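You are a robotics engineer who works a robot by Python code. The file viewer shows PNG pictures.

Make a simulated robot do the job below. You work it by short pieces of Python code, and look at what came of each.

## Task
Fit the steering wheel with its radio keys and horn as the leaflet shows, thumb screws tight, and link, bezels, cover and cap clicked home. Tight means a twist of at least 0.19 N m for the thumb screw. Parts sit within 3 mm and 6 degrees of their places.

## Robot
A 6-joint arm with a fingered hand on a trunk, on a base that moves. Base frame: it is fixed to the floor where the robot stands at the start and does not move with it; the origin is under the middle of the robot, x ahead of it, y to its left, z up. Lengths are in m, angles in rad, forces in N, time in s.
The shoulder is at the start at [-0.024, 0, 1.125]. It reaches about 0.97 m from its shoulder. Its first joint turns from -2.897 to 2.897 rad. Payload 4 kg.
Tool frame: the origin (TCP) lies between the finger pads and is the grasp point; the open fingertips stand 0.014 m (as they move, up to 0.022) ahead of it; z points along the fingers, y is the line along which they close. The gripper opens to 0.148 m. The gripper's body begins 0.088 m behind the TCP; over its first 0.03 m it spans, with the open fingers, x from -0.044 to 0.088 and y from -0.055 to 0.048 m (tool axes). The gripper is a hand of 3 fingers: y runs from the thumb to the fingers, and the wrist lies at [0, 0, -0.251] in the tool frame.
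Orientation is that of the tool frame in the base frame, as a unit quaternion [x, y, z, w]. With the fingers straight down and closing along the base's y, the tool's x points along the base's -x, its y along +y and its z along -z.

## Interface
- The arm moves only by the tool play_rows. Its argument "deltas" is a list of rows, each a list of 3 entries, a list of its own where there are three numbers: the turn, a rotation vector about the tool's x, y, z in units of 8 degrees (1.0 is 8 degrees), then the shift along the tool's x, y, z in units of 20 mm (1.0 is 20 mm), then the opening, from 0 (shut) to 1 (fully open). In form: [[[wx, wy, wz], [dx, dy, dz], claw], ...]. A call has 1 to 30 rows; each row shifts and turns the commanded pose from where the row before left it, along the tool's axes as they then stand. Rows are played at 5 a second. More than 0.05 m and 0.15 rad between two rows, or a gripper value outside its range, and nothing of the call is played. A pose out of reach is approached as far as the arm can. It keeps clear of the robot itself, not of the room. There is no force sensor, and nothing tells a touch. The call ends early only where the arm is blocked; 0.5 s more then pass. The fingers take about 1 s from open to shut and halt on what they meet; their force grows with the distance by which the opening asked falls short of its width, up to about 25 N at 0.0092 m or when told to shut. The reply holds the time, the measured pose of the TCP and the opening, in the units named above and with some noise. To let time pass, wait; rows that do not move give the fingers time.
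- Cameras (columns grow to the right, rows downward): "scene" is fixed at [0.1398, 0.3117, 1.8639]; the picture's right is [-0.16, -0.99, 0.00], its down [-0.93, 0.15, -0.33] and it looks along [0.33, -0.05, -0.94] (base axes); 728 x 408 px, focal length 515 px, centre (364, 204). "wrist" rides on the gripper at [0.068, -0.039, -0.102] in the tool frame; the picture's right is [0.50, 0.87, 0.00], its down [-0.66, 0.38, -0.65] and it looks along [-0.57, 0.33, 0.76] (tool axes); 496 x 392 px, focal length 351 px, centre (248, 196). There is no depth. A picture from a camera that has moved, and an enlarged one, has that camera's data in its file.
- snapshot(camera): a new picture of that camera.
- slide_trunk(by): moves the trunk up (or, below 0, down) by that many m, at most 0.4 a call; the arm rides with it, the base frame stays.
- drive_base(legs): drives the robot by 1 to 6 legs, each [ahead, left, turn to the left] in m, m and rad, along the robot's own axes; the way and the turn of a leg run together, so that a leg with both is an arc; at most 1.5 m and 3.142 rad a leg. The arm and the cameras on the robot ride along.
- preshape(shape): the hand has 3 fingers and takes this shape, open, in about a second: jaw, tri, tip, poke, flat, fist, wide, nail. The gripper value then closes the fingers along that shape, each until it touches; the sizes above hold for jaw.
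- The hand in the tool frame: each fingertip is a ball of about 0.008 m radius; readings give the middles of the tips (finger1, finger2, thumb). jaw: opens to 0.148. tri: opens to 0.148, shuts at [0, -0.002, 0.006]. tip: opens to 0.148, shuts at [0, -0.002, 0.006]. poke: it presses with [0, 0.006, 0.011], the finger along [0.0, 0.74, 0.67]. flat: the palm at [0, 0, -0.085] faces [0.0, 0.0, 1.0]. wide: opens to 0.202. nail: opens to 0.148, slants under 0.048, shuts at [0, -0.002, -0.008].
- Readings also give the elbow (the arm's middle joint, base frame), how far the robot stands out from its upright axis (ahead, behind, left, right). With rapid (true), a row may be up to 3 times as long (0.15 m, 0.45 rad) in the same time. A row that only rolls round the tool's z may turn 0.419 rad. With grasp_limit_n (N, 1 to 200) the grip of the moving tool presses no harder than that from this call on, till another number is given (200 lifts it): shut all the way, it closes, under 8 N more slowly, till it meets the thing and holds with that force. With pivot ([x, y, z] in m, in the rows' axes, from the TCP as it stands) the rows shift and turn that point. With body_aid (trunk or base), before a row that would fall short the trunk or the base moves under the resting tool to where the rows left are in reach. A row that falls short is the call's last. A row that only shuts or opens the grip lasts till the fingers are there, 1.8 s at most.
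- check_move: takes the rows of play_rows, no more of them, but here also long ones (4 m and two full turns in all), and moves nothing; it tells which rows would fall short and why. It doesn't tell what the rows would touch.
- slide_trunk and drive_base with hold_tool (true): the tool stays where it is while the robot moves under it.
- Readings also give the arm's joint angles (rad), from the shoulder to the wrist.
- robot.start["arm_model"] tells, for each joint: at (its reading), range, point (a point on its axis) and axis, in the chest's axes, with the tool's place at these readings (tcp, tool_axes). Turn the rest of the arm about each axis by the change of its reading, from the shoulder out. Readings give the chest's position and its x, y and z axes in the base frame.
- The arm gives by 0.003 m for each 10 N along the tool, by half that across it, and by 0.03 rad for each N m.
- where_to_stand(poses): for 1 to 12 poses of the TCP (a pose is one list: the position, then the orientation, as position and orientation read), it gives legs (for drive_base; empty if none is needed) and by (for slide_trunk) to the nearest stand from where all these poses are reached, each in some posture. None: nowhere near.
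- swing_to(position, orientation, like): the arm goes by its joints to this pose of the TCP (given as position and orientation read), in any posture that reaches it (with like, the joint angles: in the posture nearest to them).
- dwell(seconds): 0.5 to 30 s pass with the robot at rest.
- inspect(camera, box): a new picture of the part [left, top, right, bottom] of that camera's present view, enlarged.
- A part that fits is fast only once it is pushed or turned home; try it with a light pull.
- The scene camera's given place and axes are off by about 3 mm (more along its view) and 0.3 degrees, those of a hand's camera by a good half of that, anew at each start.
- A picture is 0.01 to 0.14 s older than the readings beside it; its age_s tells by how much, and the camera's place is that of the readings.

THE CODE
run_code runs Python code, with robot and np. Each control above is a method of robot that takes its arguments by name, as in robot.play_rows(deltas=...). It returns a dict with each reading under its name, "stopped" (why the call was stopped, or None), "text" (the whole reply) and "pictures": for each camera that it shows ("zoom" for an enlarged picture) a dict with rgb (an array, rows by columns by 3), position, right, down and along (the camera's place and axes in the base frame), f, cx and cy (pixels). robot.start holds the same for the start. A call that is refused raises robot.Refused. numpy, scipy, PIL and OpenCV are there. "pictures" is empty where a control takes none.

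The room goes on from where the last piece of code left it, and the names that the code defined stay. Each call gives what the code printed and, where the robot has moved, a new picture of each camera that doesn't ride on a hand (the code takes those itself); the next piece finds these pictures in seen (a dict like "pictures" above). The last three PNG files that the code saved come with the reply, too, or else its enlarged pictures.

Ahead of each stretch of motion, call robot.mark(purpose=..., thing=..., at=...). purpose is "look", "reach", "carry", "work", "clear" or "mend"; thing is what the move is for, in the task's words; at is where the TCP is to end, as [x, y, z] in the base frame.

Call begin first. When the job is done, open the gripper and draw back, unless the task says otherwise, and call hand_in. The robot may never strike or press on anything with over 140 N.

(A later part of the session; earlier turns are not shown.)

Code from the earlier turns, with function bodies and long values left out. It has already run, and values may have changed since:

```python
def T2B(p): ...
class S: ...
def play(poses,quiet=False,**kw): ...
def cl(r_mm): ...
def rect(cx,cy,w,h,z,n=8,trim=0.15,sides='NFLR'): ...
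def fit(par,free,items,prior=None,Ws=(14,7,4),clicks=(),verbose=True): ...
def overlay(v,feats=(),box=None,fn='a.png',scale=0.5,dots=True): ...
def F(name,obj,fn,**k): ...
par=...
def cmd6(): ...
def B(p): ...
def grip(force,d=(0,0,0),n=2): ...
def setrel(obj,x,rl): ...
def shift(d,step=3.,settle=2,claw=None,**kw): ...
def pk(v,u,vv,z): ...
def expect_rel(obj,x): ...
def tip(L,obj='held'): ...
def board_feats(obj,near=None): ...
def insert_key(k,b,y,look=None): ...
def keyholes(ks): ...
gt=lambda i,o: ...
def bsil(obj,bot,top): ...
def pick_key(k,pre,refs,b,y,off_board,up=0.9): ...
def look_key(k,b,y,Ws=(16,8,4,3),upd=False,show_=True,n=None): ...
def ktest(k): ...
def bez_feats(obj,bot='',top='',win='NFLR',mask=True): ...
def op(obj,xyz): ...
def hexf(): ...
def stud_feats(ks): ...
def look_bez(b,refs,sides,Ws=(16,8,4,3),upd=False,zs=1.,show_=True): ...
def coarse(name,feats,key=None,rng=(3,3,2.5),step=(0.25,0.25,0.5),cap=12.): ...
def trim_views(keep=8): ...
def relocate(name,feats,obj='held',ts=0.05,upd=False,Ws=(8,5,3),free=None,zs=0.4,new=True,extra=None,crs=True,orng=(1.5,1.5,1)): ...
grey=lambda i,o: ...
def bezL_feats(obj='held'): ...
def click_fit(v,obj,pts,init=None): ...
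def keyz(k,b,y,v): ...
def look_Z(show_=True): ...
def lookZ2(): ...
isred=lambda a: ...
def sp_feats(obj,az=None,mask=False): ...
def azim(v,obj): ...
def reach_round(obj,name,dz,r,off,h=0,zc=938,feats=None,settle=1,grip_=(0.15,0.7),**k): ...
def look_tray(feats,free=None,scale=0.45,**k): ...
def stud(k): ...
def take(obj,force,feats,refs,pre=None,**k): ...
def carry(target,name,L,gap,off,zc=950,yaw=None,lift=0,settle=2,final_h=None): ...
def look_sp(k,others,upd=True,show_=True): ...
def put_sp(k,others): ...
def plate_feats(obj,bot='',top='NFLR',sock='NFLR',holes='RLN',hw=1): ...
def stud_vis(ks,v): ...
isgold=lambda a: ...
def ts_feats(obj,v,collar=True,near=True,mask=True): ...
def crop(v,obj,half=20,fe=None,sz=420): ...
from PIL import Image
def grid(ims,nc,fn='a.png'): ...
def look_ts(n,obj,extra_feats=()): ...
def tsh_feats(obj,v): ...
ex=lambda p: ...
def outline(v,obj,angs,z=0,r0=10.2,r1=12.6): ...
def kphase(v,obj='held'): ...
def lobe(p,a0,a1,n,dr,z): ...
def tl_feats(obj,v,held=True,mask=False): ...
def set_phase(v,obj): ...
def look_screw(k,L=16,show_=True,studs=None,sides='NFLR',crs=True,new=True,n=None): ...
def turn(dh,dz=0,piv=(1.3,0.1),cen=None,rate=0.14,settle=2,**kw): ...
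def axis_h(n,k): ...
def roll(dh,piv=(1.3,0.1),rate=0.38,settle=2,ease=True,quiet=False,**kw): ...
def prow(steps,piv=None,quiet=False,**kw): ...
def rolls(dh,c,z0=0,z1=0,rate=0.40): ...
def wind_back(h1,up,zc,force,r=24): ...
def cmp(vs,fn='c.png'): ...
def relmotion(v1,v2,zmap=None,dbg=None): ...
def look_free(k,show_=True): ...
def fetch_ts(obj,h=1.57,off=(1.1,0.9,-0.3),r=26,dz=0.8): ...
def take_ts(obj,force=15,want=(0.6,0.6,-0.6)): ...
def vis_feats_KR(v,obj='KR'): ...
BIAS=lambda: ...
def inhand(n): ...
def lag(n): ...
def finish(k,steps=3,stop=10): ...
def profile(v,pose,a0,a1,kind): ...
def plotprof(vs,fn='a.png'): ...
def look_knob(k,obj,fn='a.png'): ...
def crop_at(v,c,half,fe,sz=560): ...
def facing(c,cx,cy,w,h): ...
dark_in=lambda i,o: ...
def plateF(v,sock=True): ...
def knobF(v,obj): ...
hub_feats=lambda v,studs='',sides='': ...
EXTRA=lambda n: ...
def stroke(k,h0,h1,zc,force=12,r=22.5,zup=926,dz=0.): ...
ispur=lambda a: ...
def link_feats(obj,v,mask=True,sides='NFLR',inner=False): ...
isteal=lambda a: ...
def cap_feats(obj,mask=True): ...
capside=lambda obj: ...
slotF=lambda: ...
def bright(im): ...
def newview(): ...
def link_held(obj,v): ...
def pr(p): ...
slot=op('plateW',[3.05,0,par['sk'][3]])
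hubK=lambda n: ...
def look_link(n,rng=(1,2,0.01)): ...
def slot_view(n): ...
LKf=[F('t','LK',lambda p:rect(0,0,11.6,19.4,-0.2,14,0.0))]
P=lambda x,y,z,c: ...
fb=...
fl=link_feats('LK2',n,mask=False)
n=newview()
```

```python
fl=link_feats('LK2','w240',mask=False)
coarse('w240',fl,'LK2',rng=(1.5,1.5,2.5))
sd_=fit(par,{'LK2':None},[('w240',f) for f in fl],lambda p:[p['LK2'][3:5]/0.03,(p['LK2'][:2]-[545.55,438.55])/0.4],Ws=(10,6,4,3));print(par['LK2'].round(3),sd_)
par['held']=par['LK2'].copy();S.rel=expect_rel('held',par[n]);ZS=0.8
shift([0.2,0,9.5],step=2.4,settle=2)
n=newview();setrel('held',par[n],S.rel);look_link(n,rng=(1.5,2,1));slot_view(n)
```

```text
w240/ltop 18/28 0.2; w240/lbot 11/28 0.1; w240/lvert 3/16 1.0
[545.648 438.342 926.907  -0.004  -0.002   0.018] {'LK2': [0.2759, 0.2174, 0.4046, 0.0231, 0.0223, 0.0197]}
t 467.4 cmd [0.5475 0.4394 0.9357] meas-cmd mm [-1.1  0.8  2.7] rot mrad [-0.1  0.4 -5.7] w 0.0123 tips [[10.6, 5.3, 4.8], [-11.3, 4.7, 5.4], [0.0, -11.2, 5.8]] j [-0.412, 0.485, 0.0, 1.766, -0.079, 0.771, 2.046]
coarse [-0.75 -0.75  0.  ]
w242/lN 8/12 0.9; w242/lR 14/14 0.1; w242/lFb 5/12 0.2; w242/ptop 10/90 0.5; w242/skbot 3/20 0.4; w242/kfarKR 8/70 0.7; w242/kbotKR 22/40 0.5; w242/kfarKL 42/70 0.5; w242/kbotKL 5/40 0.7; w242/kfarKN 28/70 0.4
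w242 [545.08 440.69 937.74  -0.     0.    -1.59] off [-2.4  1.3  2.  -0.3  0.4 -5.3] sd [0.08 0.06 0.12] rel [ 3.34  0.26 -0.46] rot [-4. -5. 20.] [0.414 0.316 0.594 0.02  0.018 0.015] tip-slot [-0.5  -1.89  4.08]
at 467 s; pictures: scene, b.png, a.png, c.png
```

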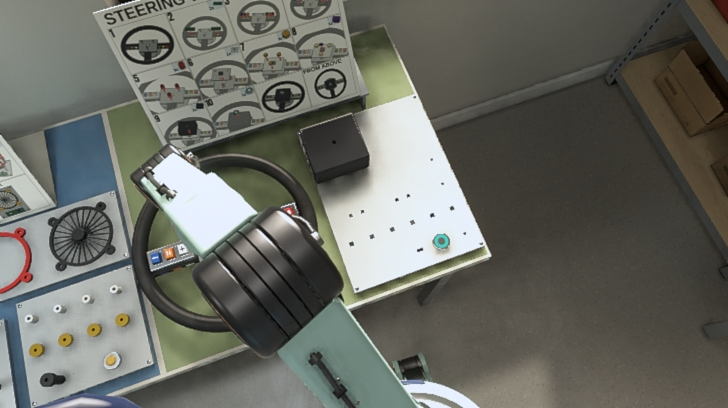

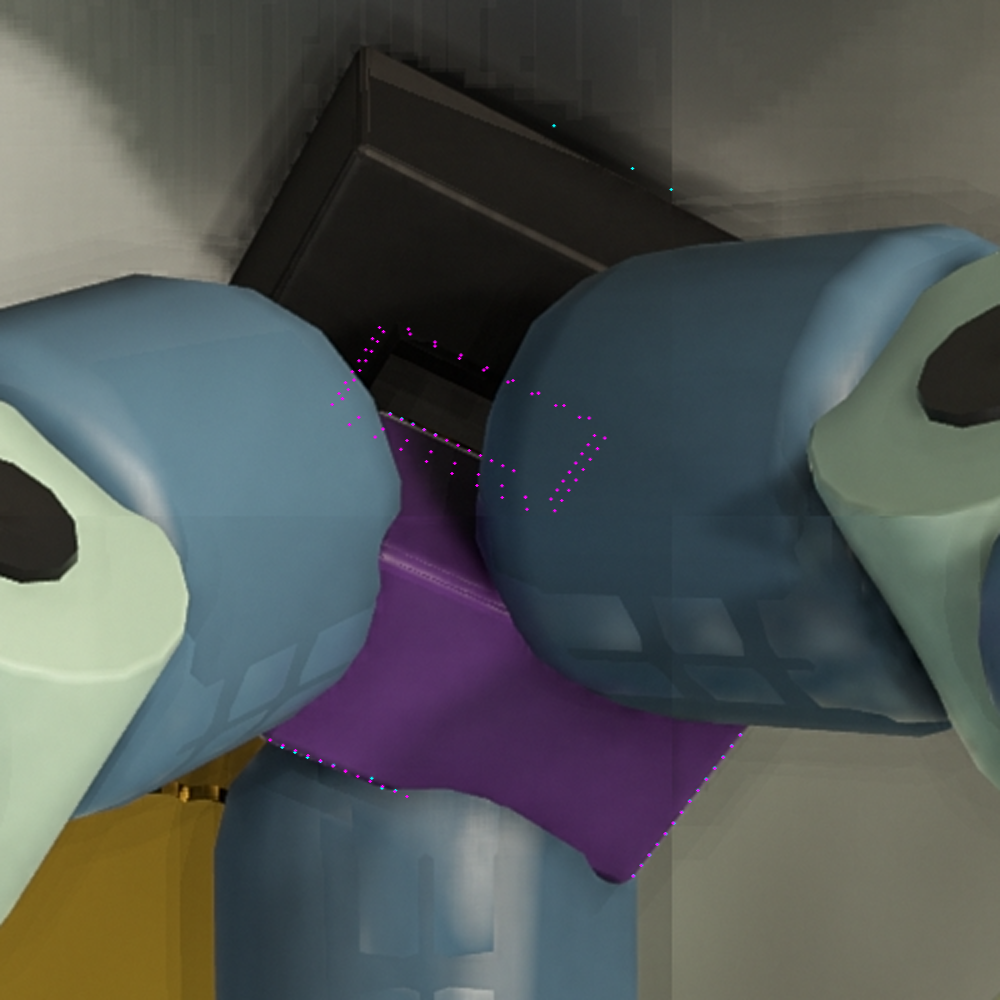

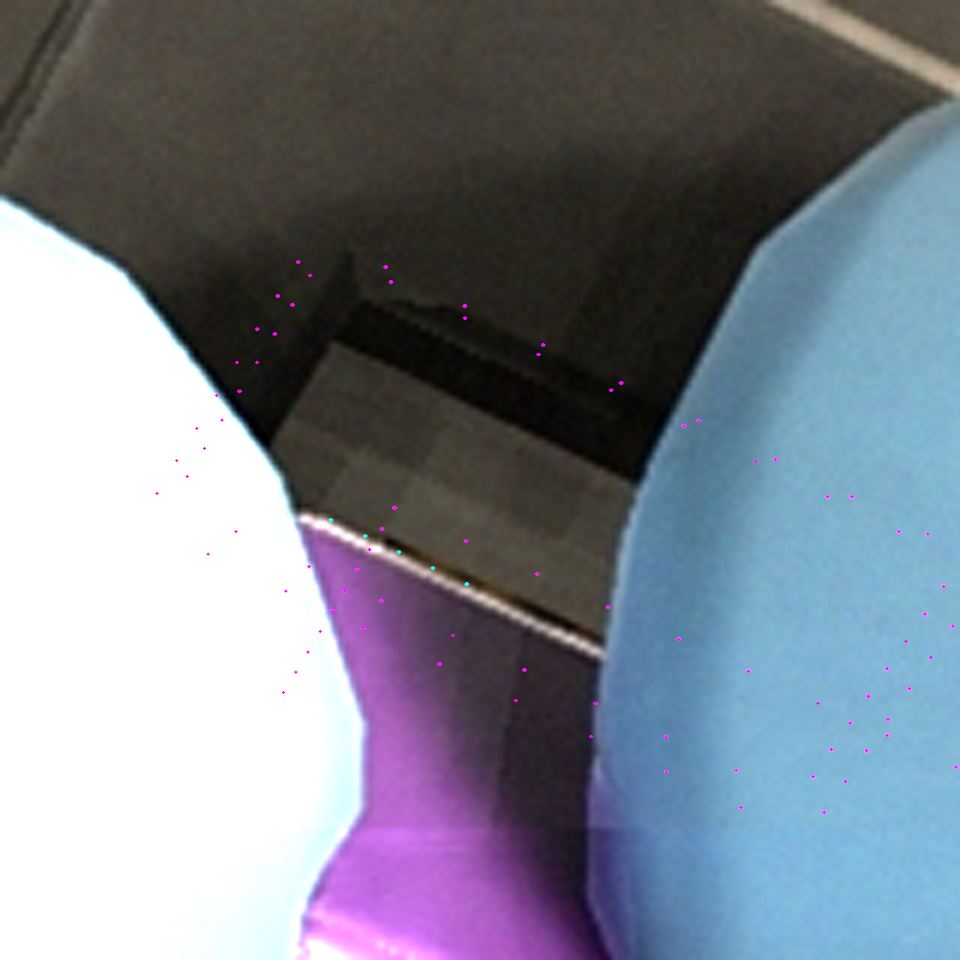

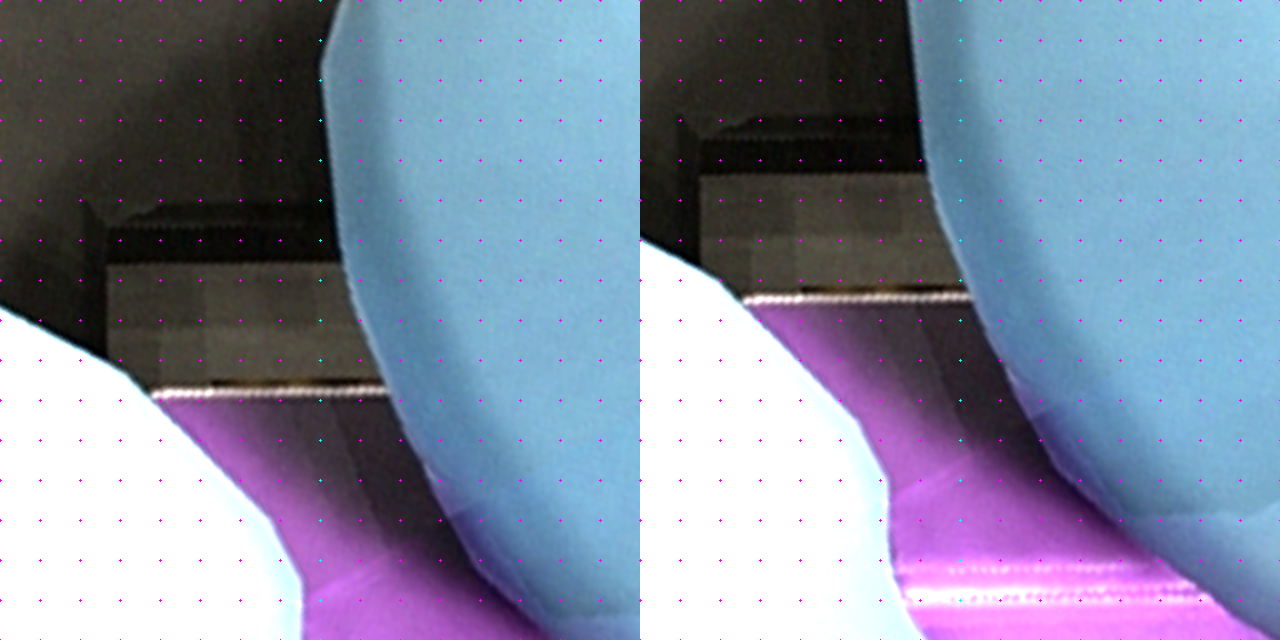

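```python
robot.mark(purpose='work',thing='link',at=B([545.6,441.8,925.5]))
shift([[0.6,1.0,-1.4],[0,0,-1.8]],step=3,settle=1)
n=newview();setrel('held',par[n],S.rel);ZS=0.4;look_link(n,rng=(1,1,0.01));slot_view(n)
```

```text
t 468.2 cmd [0.5481 0.4404 0.9325] meas-cmd mm [-0.8  1.8  1.9] rot mrad [-0.1  0.4 -5.7] w 0.012 tips [[10.4, 6.4, 4.7], [-10.7, 6.5, 5.4], [-0.2, -11.5, 4.3]] j [-0.412, 0.494, 0.0, 1.763, -0.08, 0.77, 2.047]
coarse [ 0.   -0.5  -0.01]
w243/lN 8/12 1.0; w243/lR 14/14 0.1; w243/lFb 4/12 0.4; w243/ptop 10/90 0.5; w243/skbot 6/20 0.2; w243/kfarKR 4/70 0.9; w243/kbotKR 20/40 0.5; w243/kfarKL 44/70 0.4; w243/kbotKL 11/40 0.7; w243/kfarKN 31/70 0.4
w243 [546.38 441.76 934.73  -0.     0.    -1.59] off [-1.7  1.4  2.2  0.6  1.9 -4.8] sd [0.08 0.06 0.14] rel [ 3.76  0.17 -0.41] rot [-2. -7. 18.] [0.303 0.222 0.388 0.02  0.018 0.015] tip-slot [ 0.74 -1.21  1.13]
at 468 s; pictures: scene, b.png, a.png, c.png
```

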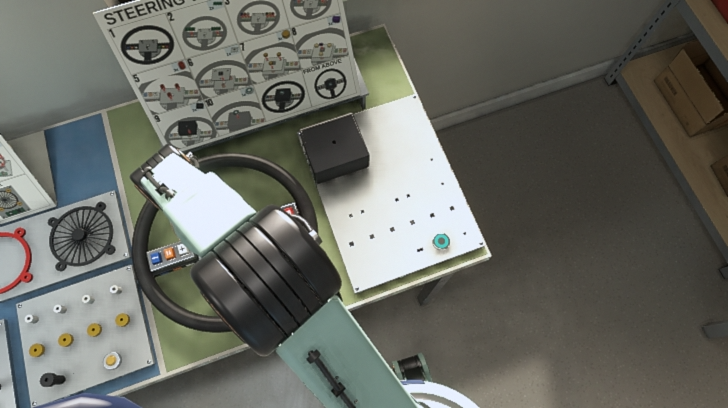

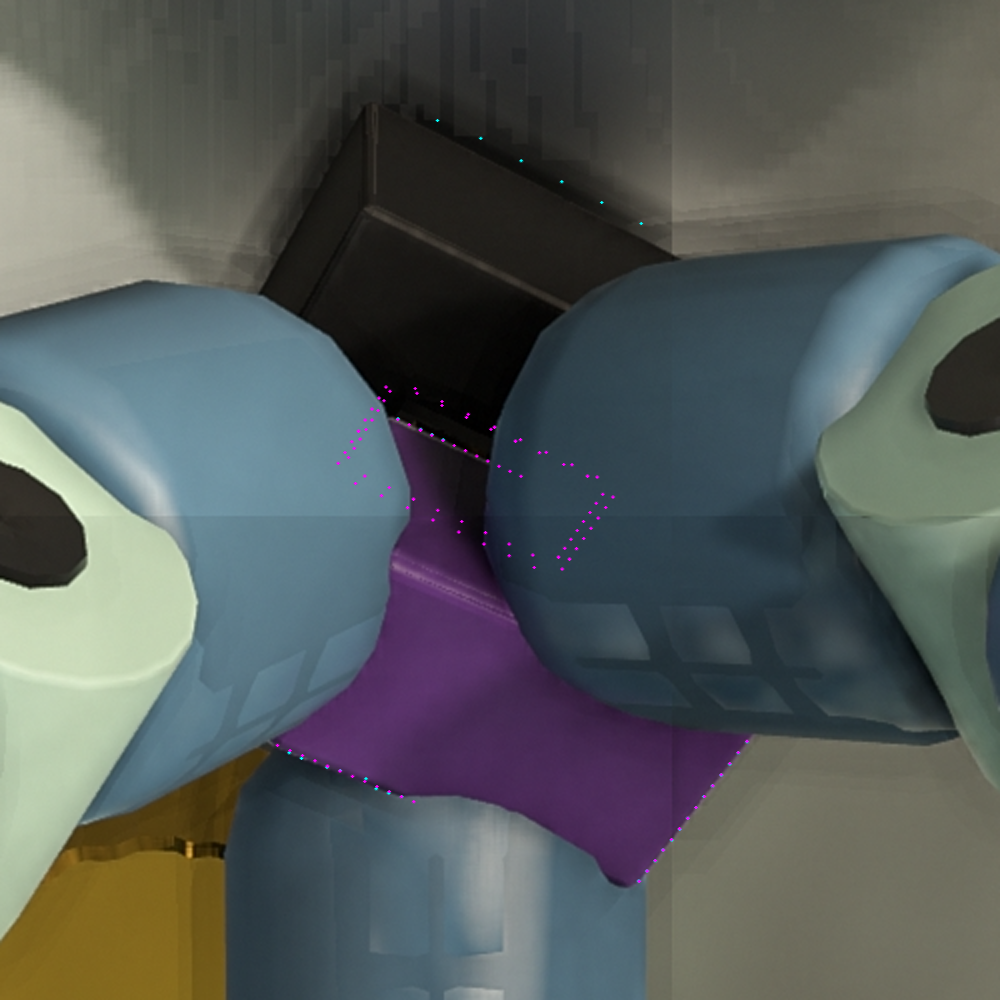

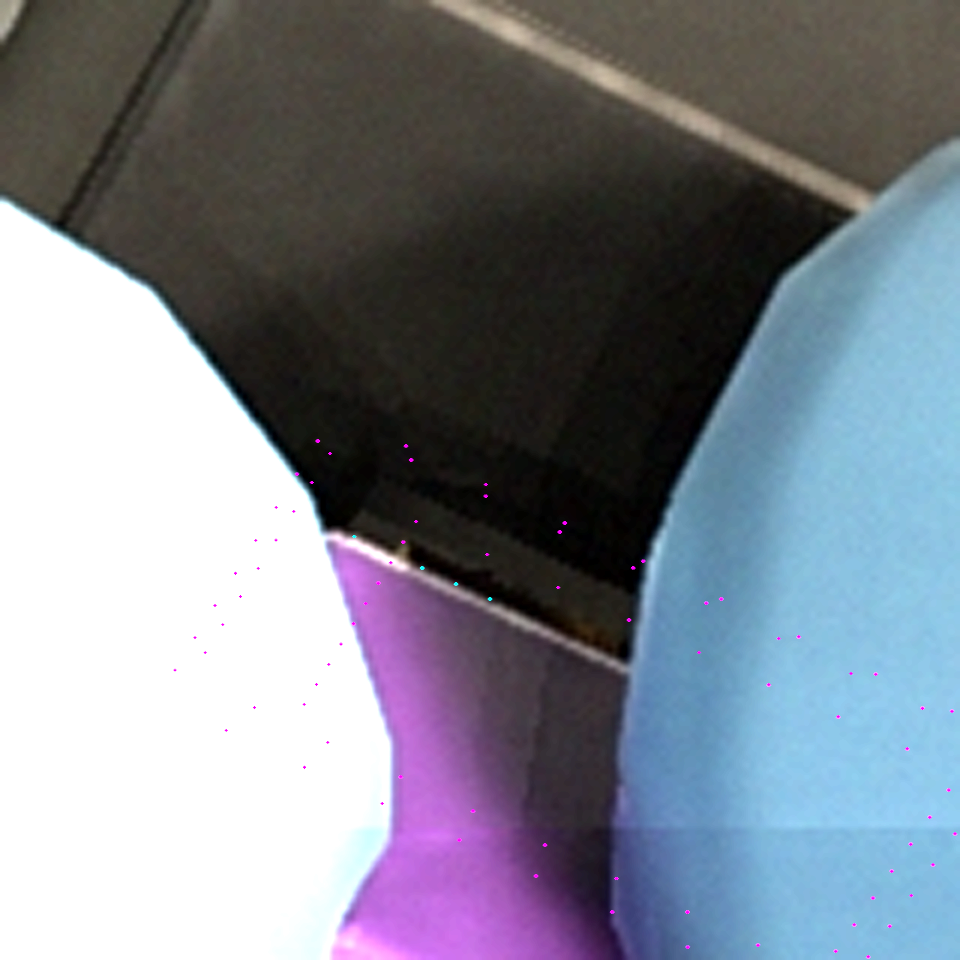

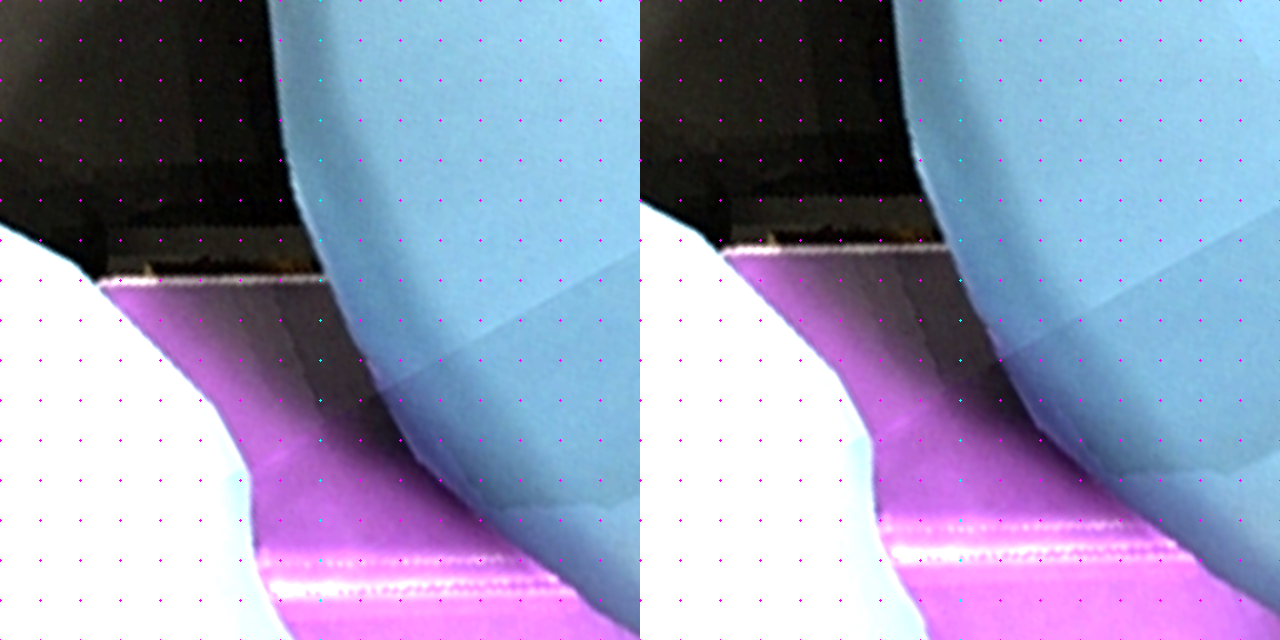

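```python
shift([[-0.5,0.45,-0.7],[0,0,-5.0]],step=1.4,settle=1)
n=newview();setrel('held',par[n],S.rel);look_link(n,rng=(1,1,0.01))
if tip(20)[2]-slot[2]<-3.5:
    shift([0,0,-6.2],step=1.3,settle=2)
    n=newview();setrel('held',par[n],S.rel);ZS=1;look_link(n,rng=(1,1,1.5));print(par['held'])
    overlay(n,LKf,(780,330,1280,830),'c.png',scale=1.6)
```

```text
t 469.5 cmd [0.5476 0.4408 0.9268] meas-cmd mm [-2.3  3.4  6.1] rot mrad [ 1.7 -1.8 -3.7] w 0.0125 tips [[10.2, 5.6, 3.4], [-10.7, 6.5, 5.4], [-0.3, -10.3, 4.0]] j [-0.414, 0.499, 0.0, 1.765, -0.08, 0.761, 2.051]
coarse [-0.5  -0.5  -0.01]
w244/lN 5/12 0.6; w244/lR 14/14 0.1; w244/lFb 4/12 0.2; w244/ptop 8/90 1.0; w244/skbot 3/20 0.6; w244/kfarKR 1/70 0.6; w244/kbotKR 19/40 0.6; w244/kfarKL 41/70 0.4; w244/kbotKL 9/40 0.7; w244/kfarKN 28/70 0.4
w244 [545.46 442.83 932.1   -0.     0.    -1.59] off [-2.1  2.   5.3  0.8 -0.8 -4.3] sd [0.09 0.06 0.15] rel [ 4.27 -0.39 -0.41] rot [ -2. -10.  17.] [0.304 0.222 0.394 0.02  0.018 0.016] tip-slot [-0.67 -0.65 -1.5 ]
at 470 s; pictures: scene, b.png, a.png
```

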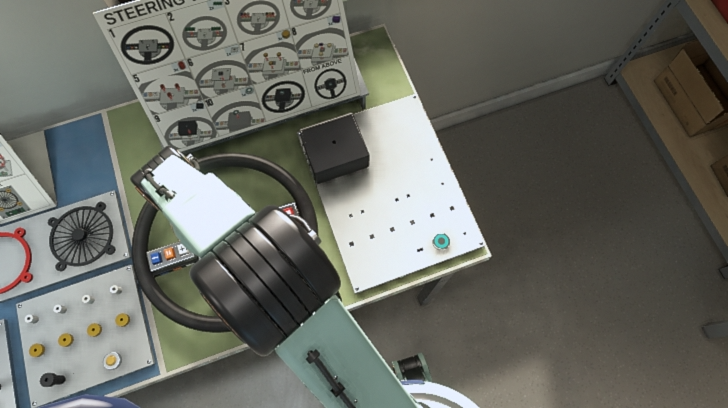

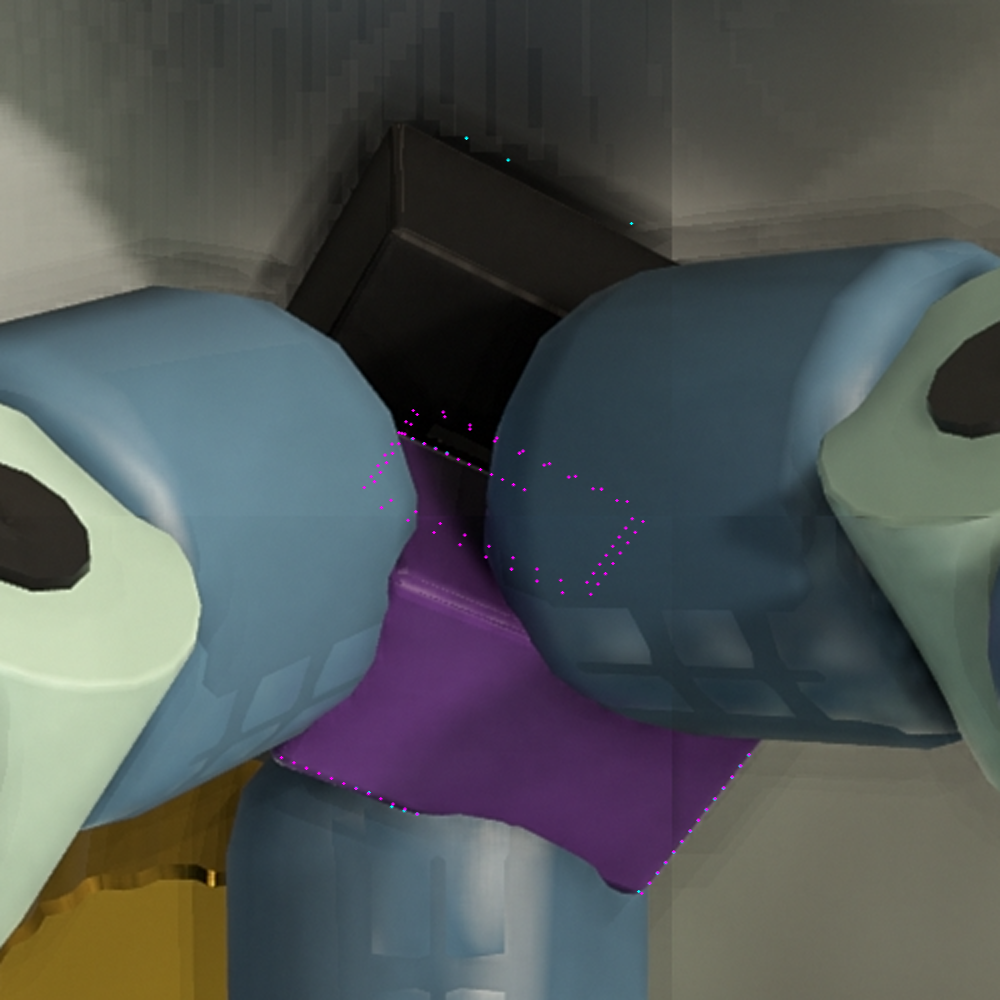

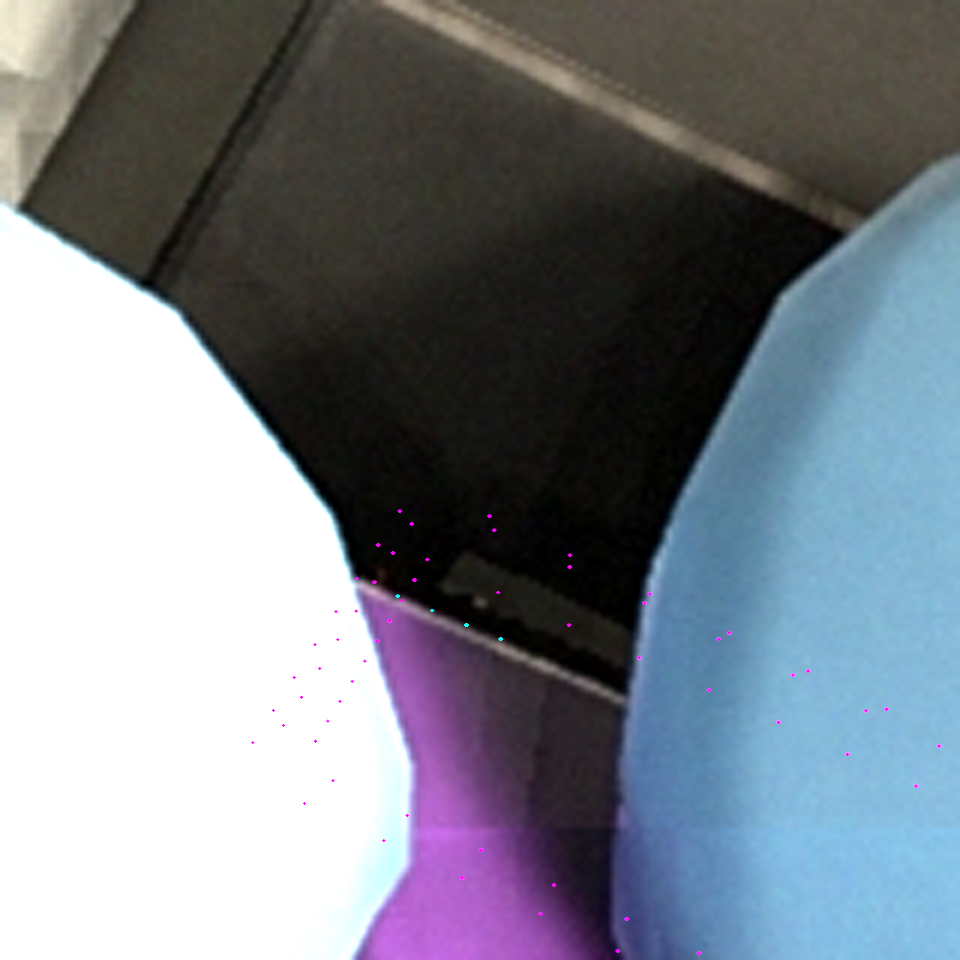

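```python
import inspect as _i
print(S.__dict__.keys())
print(S.p,S.h,S.claw,S.rel)
s=robot.snapshot(camera='wrist')
from PIL import Image
Image.fromarray(s['pictures']['wrist']['rgb']).resize((992,784),Image.LANCZOS).save('a.png')
```

```text
dict_keys(['__module__', '__firstlineno__', '__static_attributes__', '__dict__', '__weakref__', '__doc__', 'p', 'R', 'claw', 'h', 'last', 'off', 'rel', 'bias', 'zrel', 'refs', 'lastview'])
[0.4556 0.5354 0.9268] -1.5808527341012286 0.0472972972972973 (array([ 4.2674, -0.3884, -0.4076]), array([[-0.0314, -0.9995,  0.0008],
       [ 0.9994, -0.0314, -0.0116],
       [ 0.0116,  0.0005,  0.9999]]))
at 470 s; pictures: a.png
```

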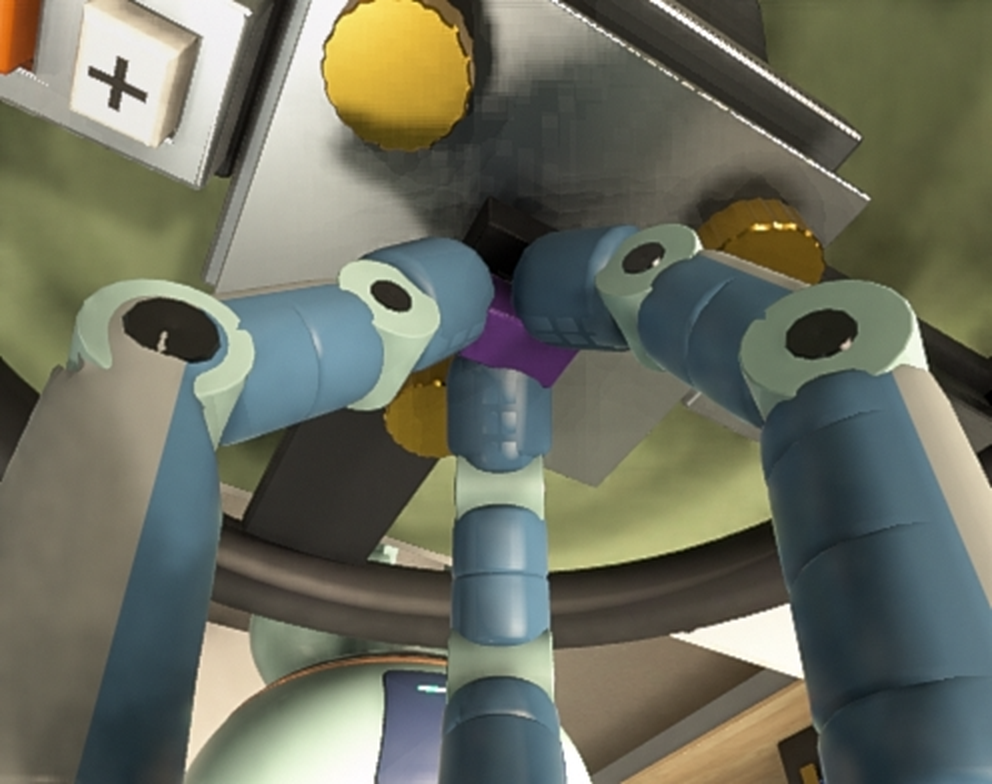

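```python
robot.mark(purpose='mend',thing='link',at=list(T2B(np.array([547.6,440.8,931.8]))/1000))
R=S.R.copy()
play([P(547.6,440.8,929.5,S.claw),P(547.6,440.8,931.8,S.claw)]+[P(547.6,440.8,931.8,S.claw)]*2)
n=newview();setrel('held',par[n],S.rel);ZS=0.8;look_link(n);slot_view(n)
```

```text
t 470.4 cmd [0.5476 0.4408 0.9318] meas-cmd mm [-2.3  2.8  2. ] rot mrad [-0.1  0.4 -5.7] w 0.0123 tips [[10.2, 5.6, 3.4], [-10.7, 6.5, 5.4], [-0.3, -10.3, 4.0]] j [-0.412, 0.494, 0.0, 1.768, -0.08, 0.763, 2.049]
coarse [ 0.5   0.25 -0.01]
w245/lN 7/12 1.1; w245/lR 13/14 0.1; w245/lFb 6/12 0.2; w245/ptop 8/90 0.5; w245/skbot 5/20 0.1; w245/kfarKR 2/70 1.4; w245/kbotKR 21/40 0.7; w245/kfarKL 41/70 0.4; w245/kbotKL 9/40 0.9; w245/kfarKN 27/70 0.4
w245 [544.88 441.5  933.34  -0.     0.    -1.59] off [-2.7  0.7  1.5  0.6  0.5 -4.9] sd [0.08 0.06 0.14] rel [ 3.97  0.07 -0.39] rot [ -2. -11.  14.] [0.415 0.317 0.601 0.02  0.018 0.016] tip-slot [-0.78 -1.68 -0.24]
at 470 s; pictures: scene, b.png, a.png, c.png
```

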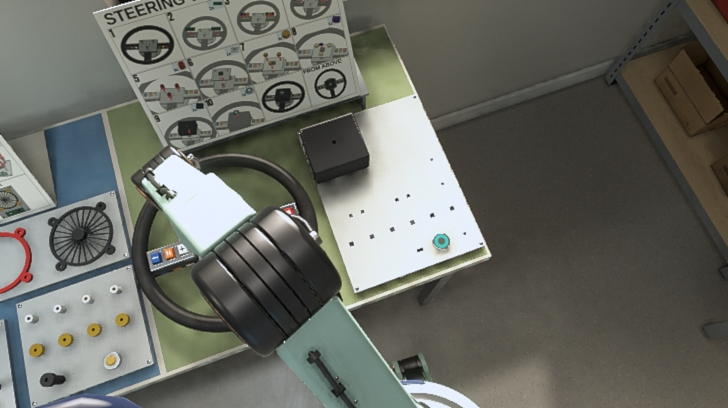

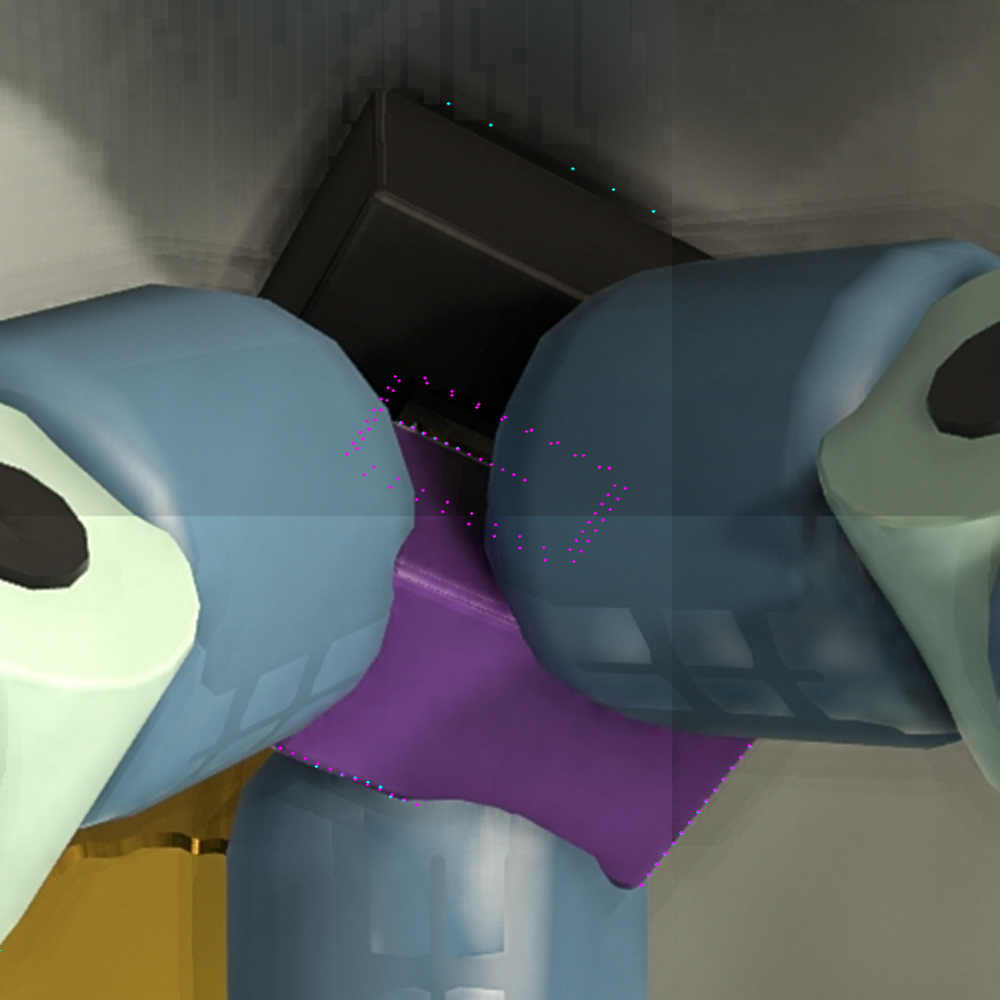

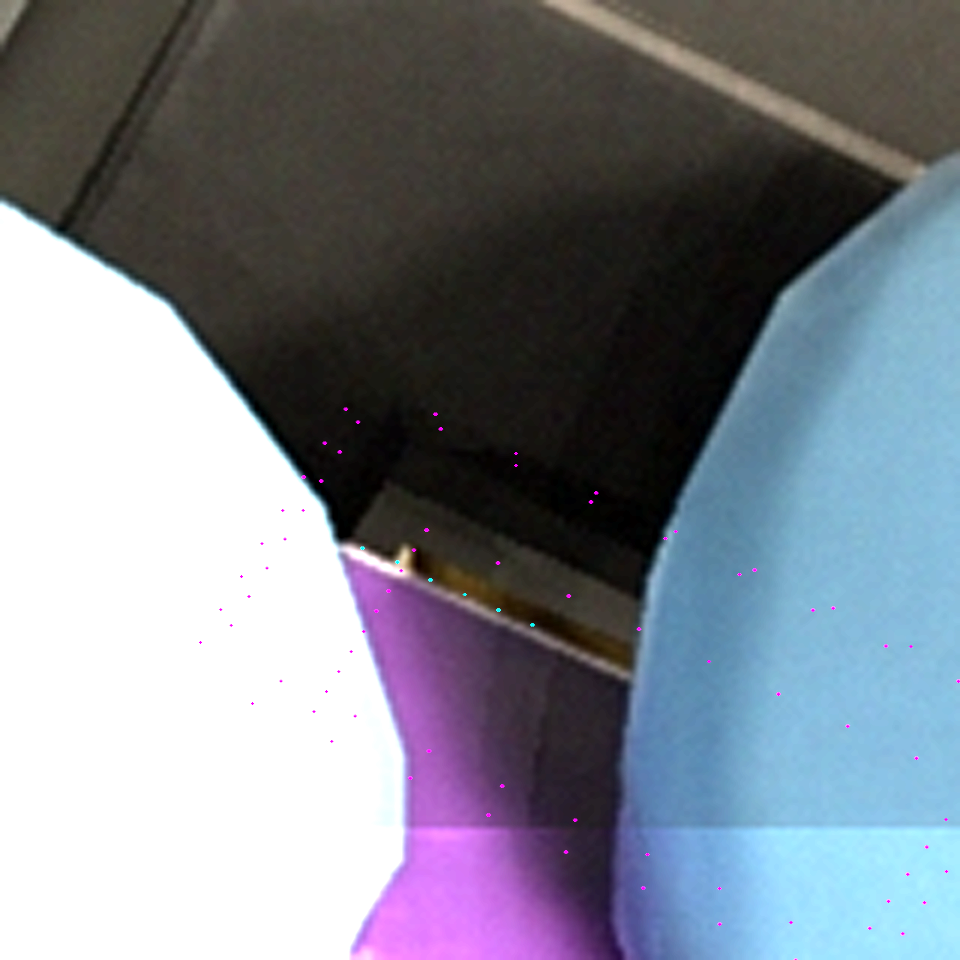

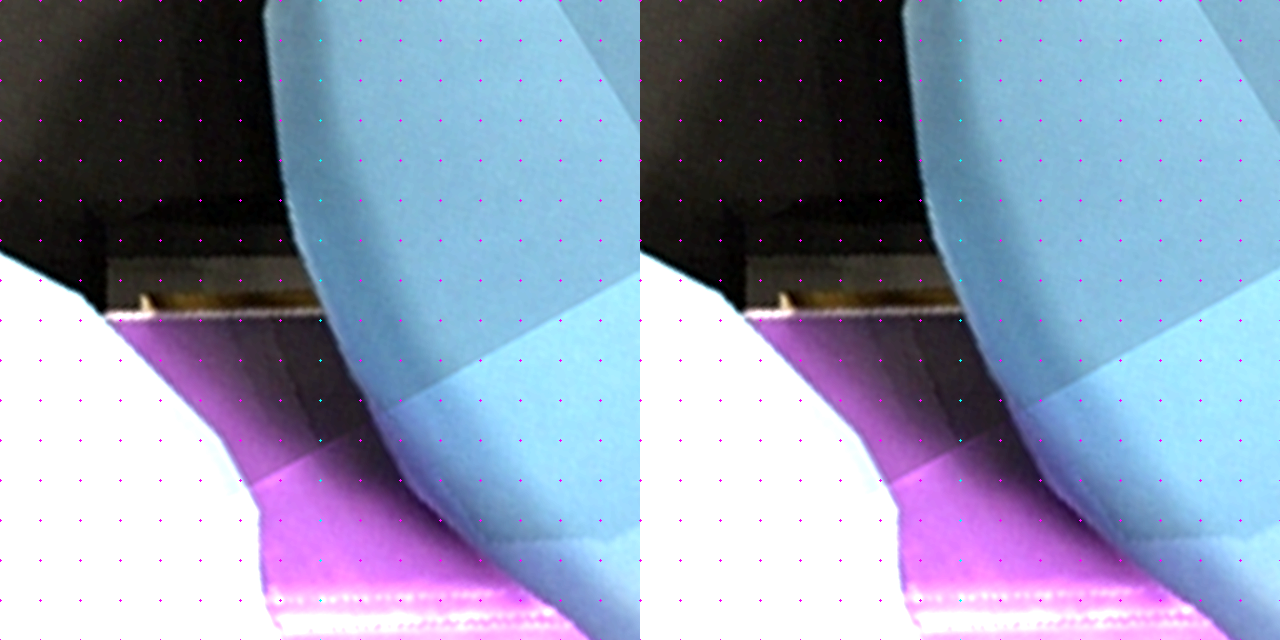

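```python
robot.mark(purpose='carry',thing='link',at=list(T2B(np.array([548.2,441.1,931.2]))/1000))
play([P(548.2,441.1,931.3,S.claw)]*3)
n=newview();setrel('held',par[n],S.rel);look_link(n);slot_view(n)
```

```text
t 471.1 cmd [0.5482 0.4411 0.9313] meas-cmd mm [-0.9  1.7  3. ] rot mrad [-0.1  0.4 -5.7] w 0.0123 tips [[10.2, 5.6, 3.4], [-10.7, 6.5, 5.4], [-0.1, -10.9, 4.3]] j [-0.414, 0.497, 0.0, 1.763, -0.08, 0.766, 2.049]
coarse [ 0.    0.   -0.01]
w246/lN 7/12 0.6; w246/lR 13/14 0.1; w246/lFb 4/12 0.6; w246/ptop 10/90 0.3; w246/skbot 1/20 0.7; w246/kfarKR 1/70 0.2; w246/kbotKR 20/40 0.6; w246/kfarKL 44/70 0.3; w246/kbotKL 10/40 0.6; w246/kfarKN 26/70 0.5
w246 [546.21 442.22 933.17  -0.     0.    -1.59] off [-2.   1.1  1.9  0.4  1.  -5.4] sd [0.08 0.06 0.14] rel [ 3.77  0.12 -0.18] rot [ -0. -15.  14.] [0.431 0.321 0.606 0.019 0.018 0.015] tip-slot [ 0.68 -0.72 -0.2 ]
at 471 s; pictures: scene, b.png, a.png, c.png
```

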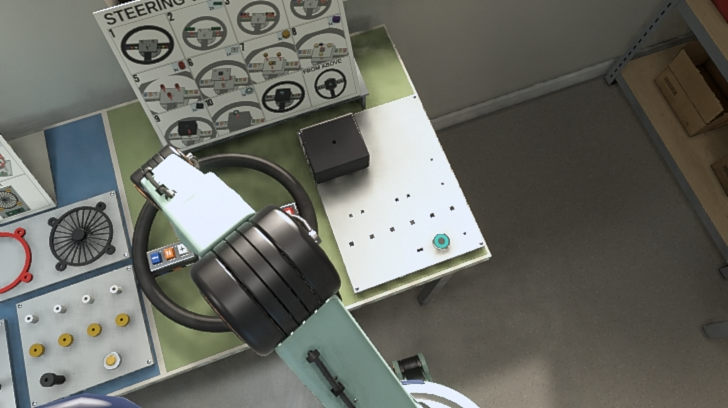

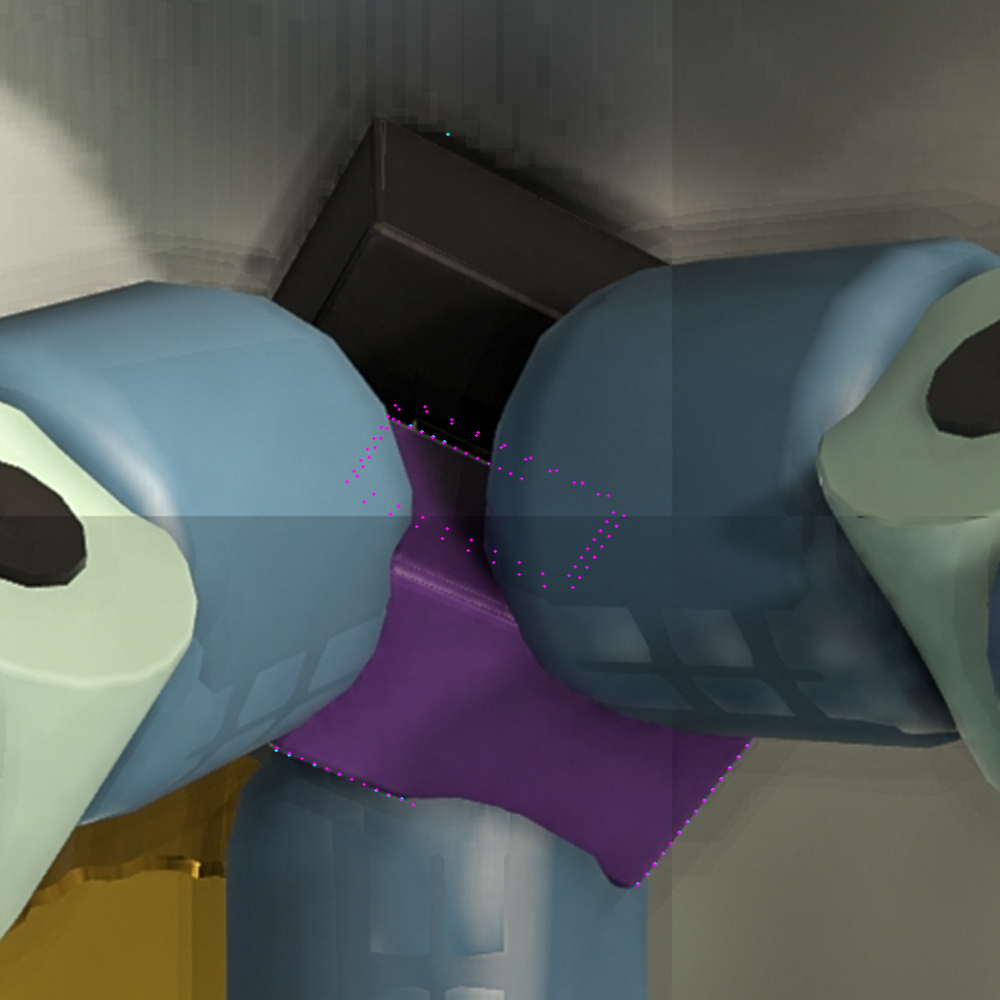

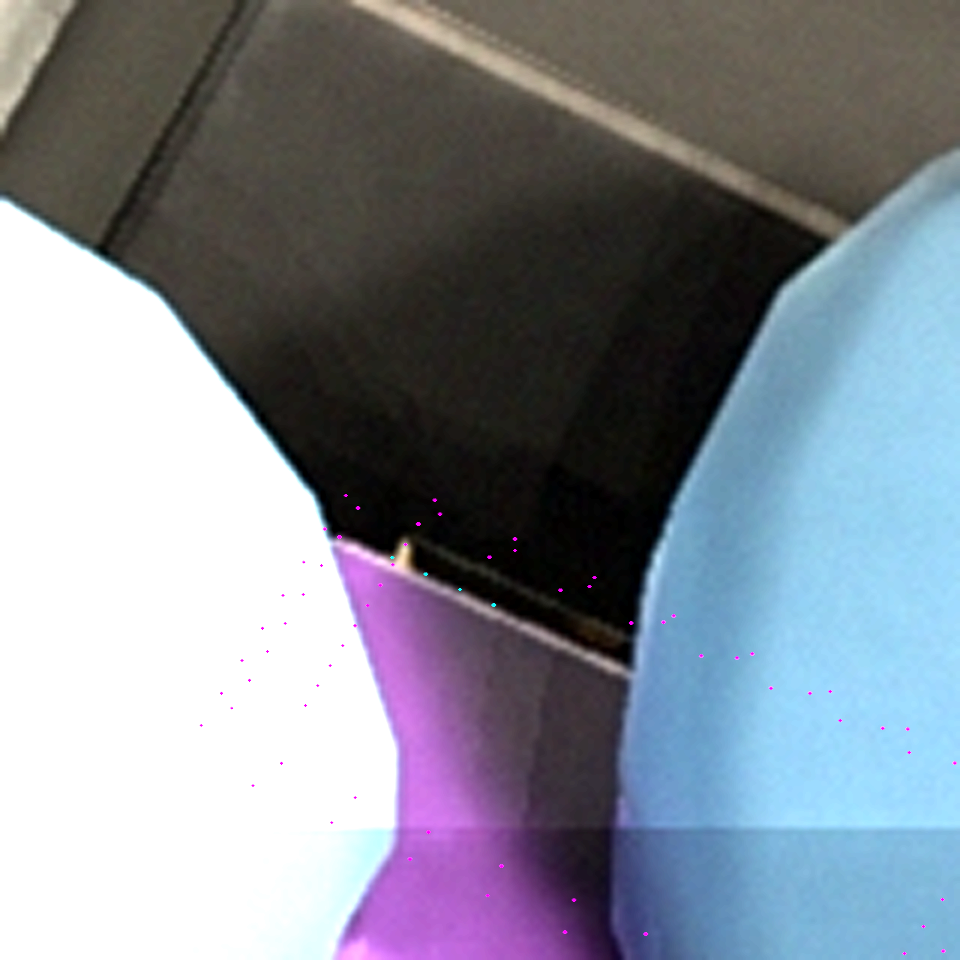

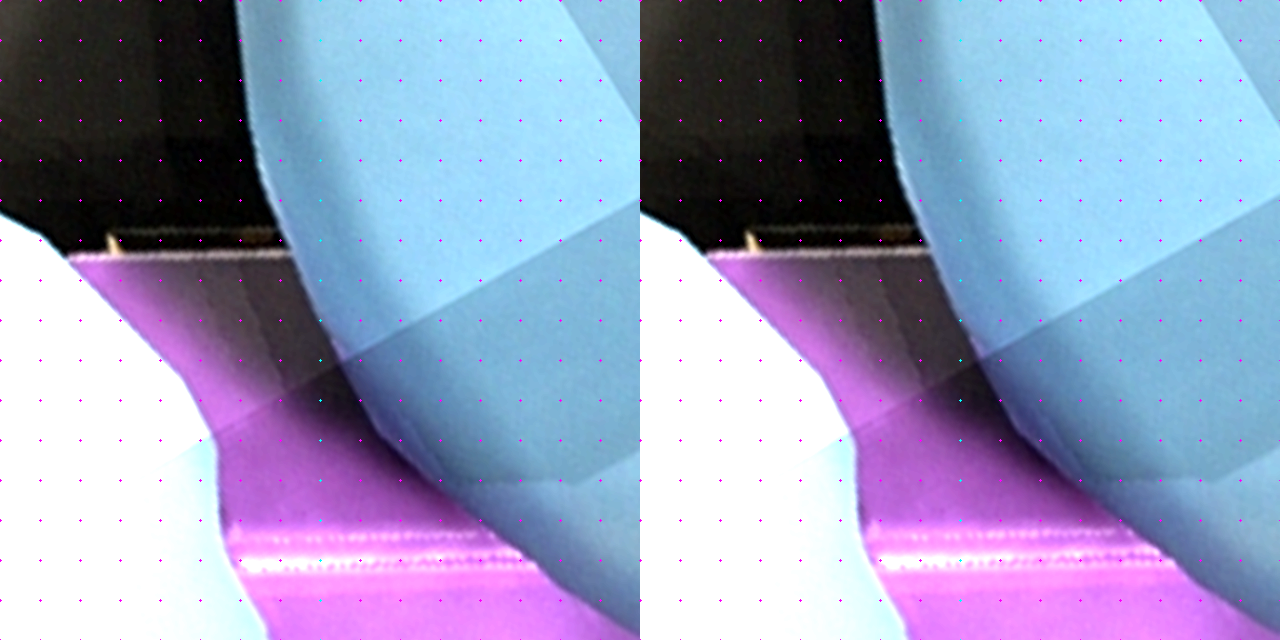

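```python
robot.mark(purpose='carry',thing='link',at=list(T2B(np.array([547.8,440.9,929.3]))/1000))
play([P(547.8,440.9,931.0,S.claw),P(547.8,440.9,930.2,S.claw)]+[P(547.8,440.9,929.3,S.claw)]*3)
n=newview();setrel('held',par[n],S.rel);look_link(n);slot_view(n)
```

```text
t 472.2 cmd [0.5478 0.4409 0.9293] meas-cmd mm [-1.8  2.4  1.2] rot mrad [-0.1  0.4 -5.7] w 0.0123 tips [[10.2, 5.6, 3.4], [-10.7, 6.5, 5.4], [-0.1, -10.9, 4.3]] j [-0.414, 0.499, 0.0, 1.765, -0.08, 0.763, 2.049]
coarse [ 0.    0.   -0.01]
w247/lN 8/12 0.4; w247/lR 14/14 0.1; w247/lFb 6/12 0.2; w247/ptop 7/90 0.9; w247/skbot 3/20 0.5; w247/kfarKR 1/70 0.5; w247/kbotKR 16/40 0.4; w247/kfarKL 43/70 0.4; w247/kbotKL 8/40 0.6; w247/kfarKN 27/70 0.3
w247 [545.72 442.14 931.5   -0.     0.    -1.59] off [-2.1  1.2  2.2  0.2  1.1 -5.8] sd [0.09 0.06 0.14] rel [3.77 0.15 0.02] rot [  0. -17.  13.] [0.406 0.306 0.57  0.019 0.018 0.015] tip-slot [ 0.27 -0.79 -1.67]
at 472 s; pictures: scene, b.png, a.png, c.png
```

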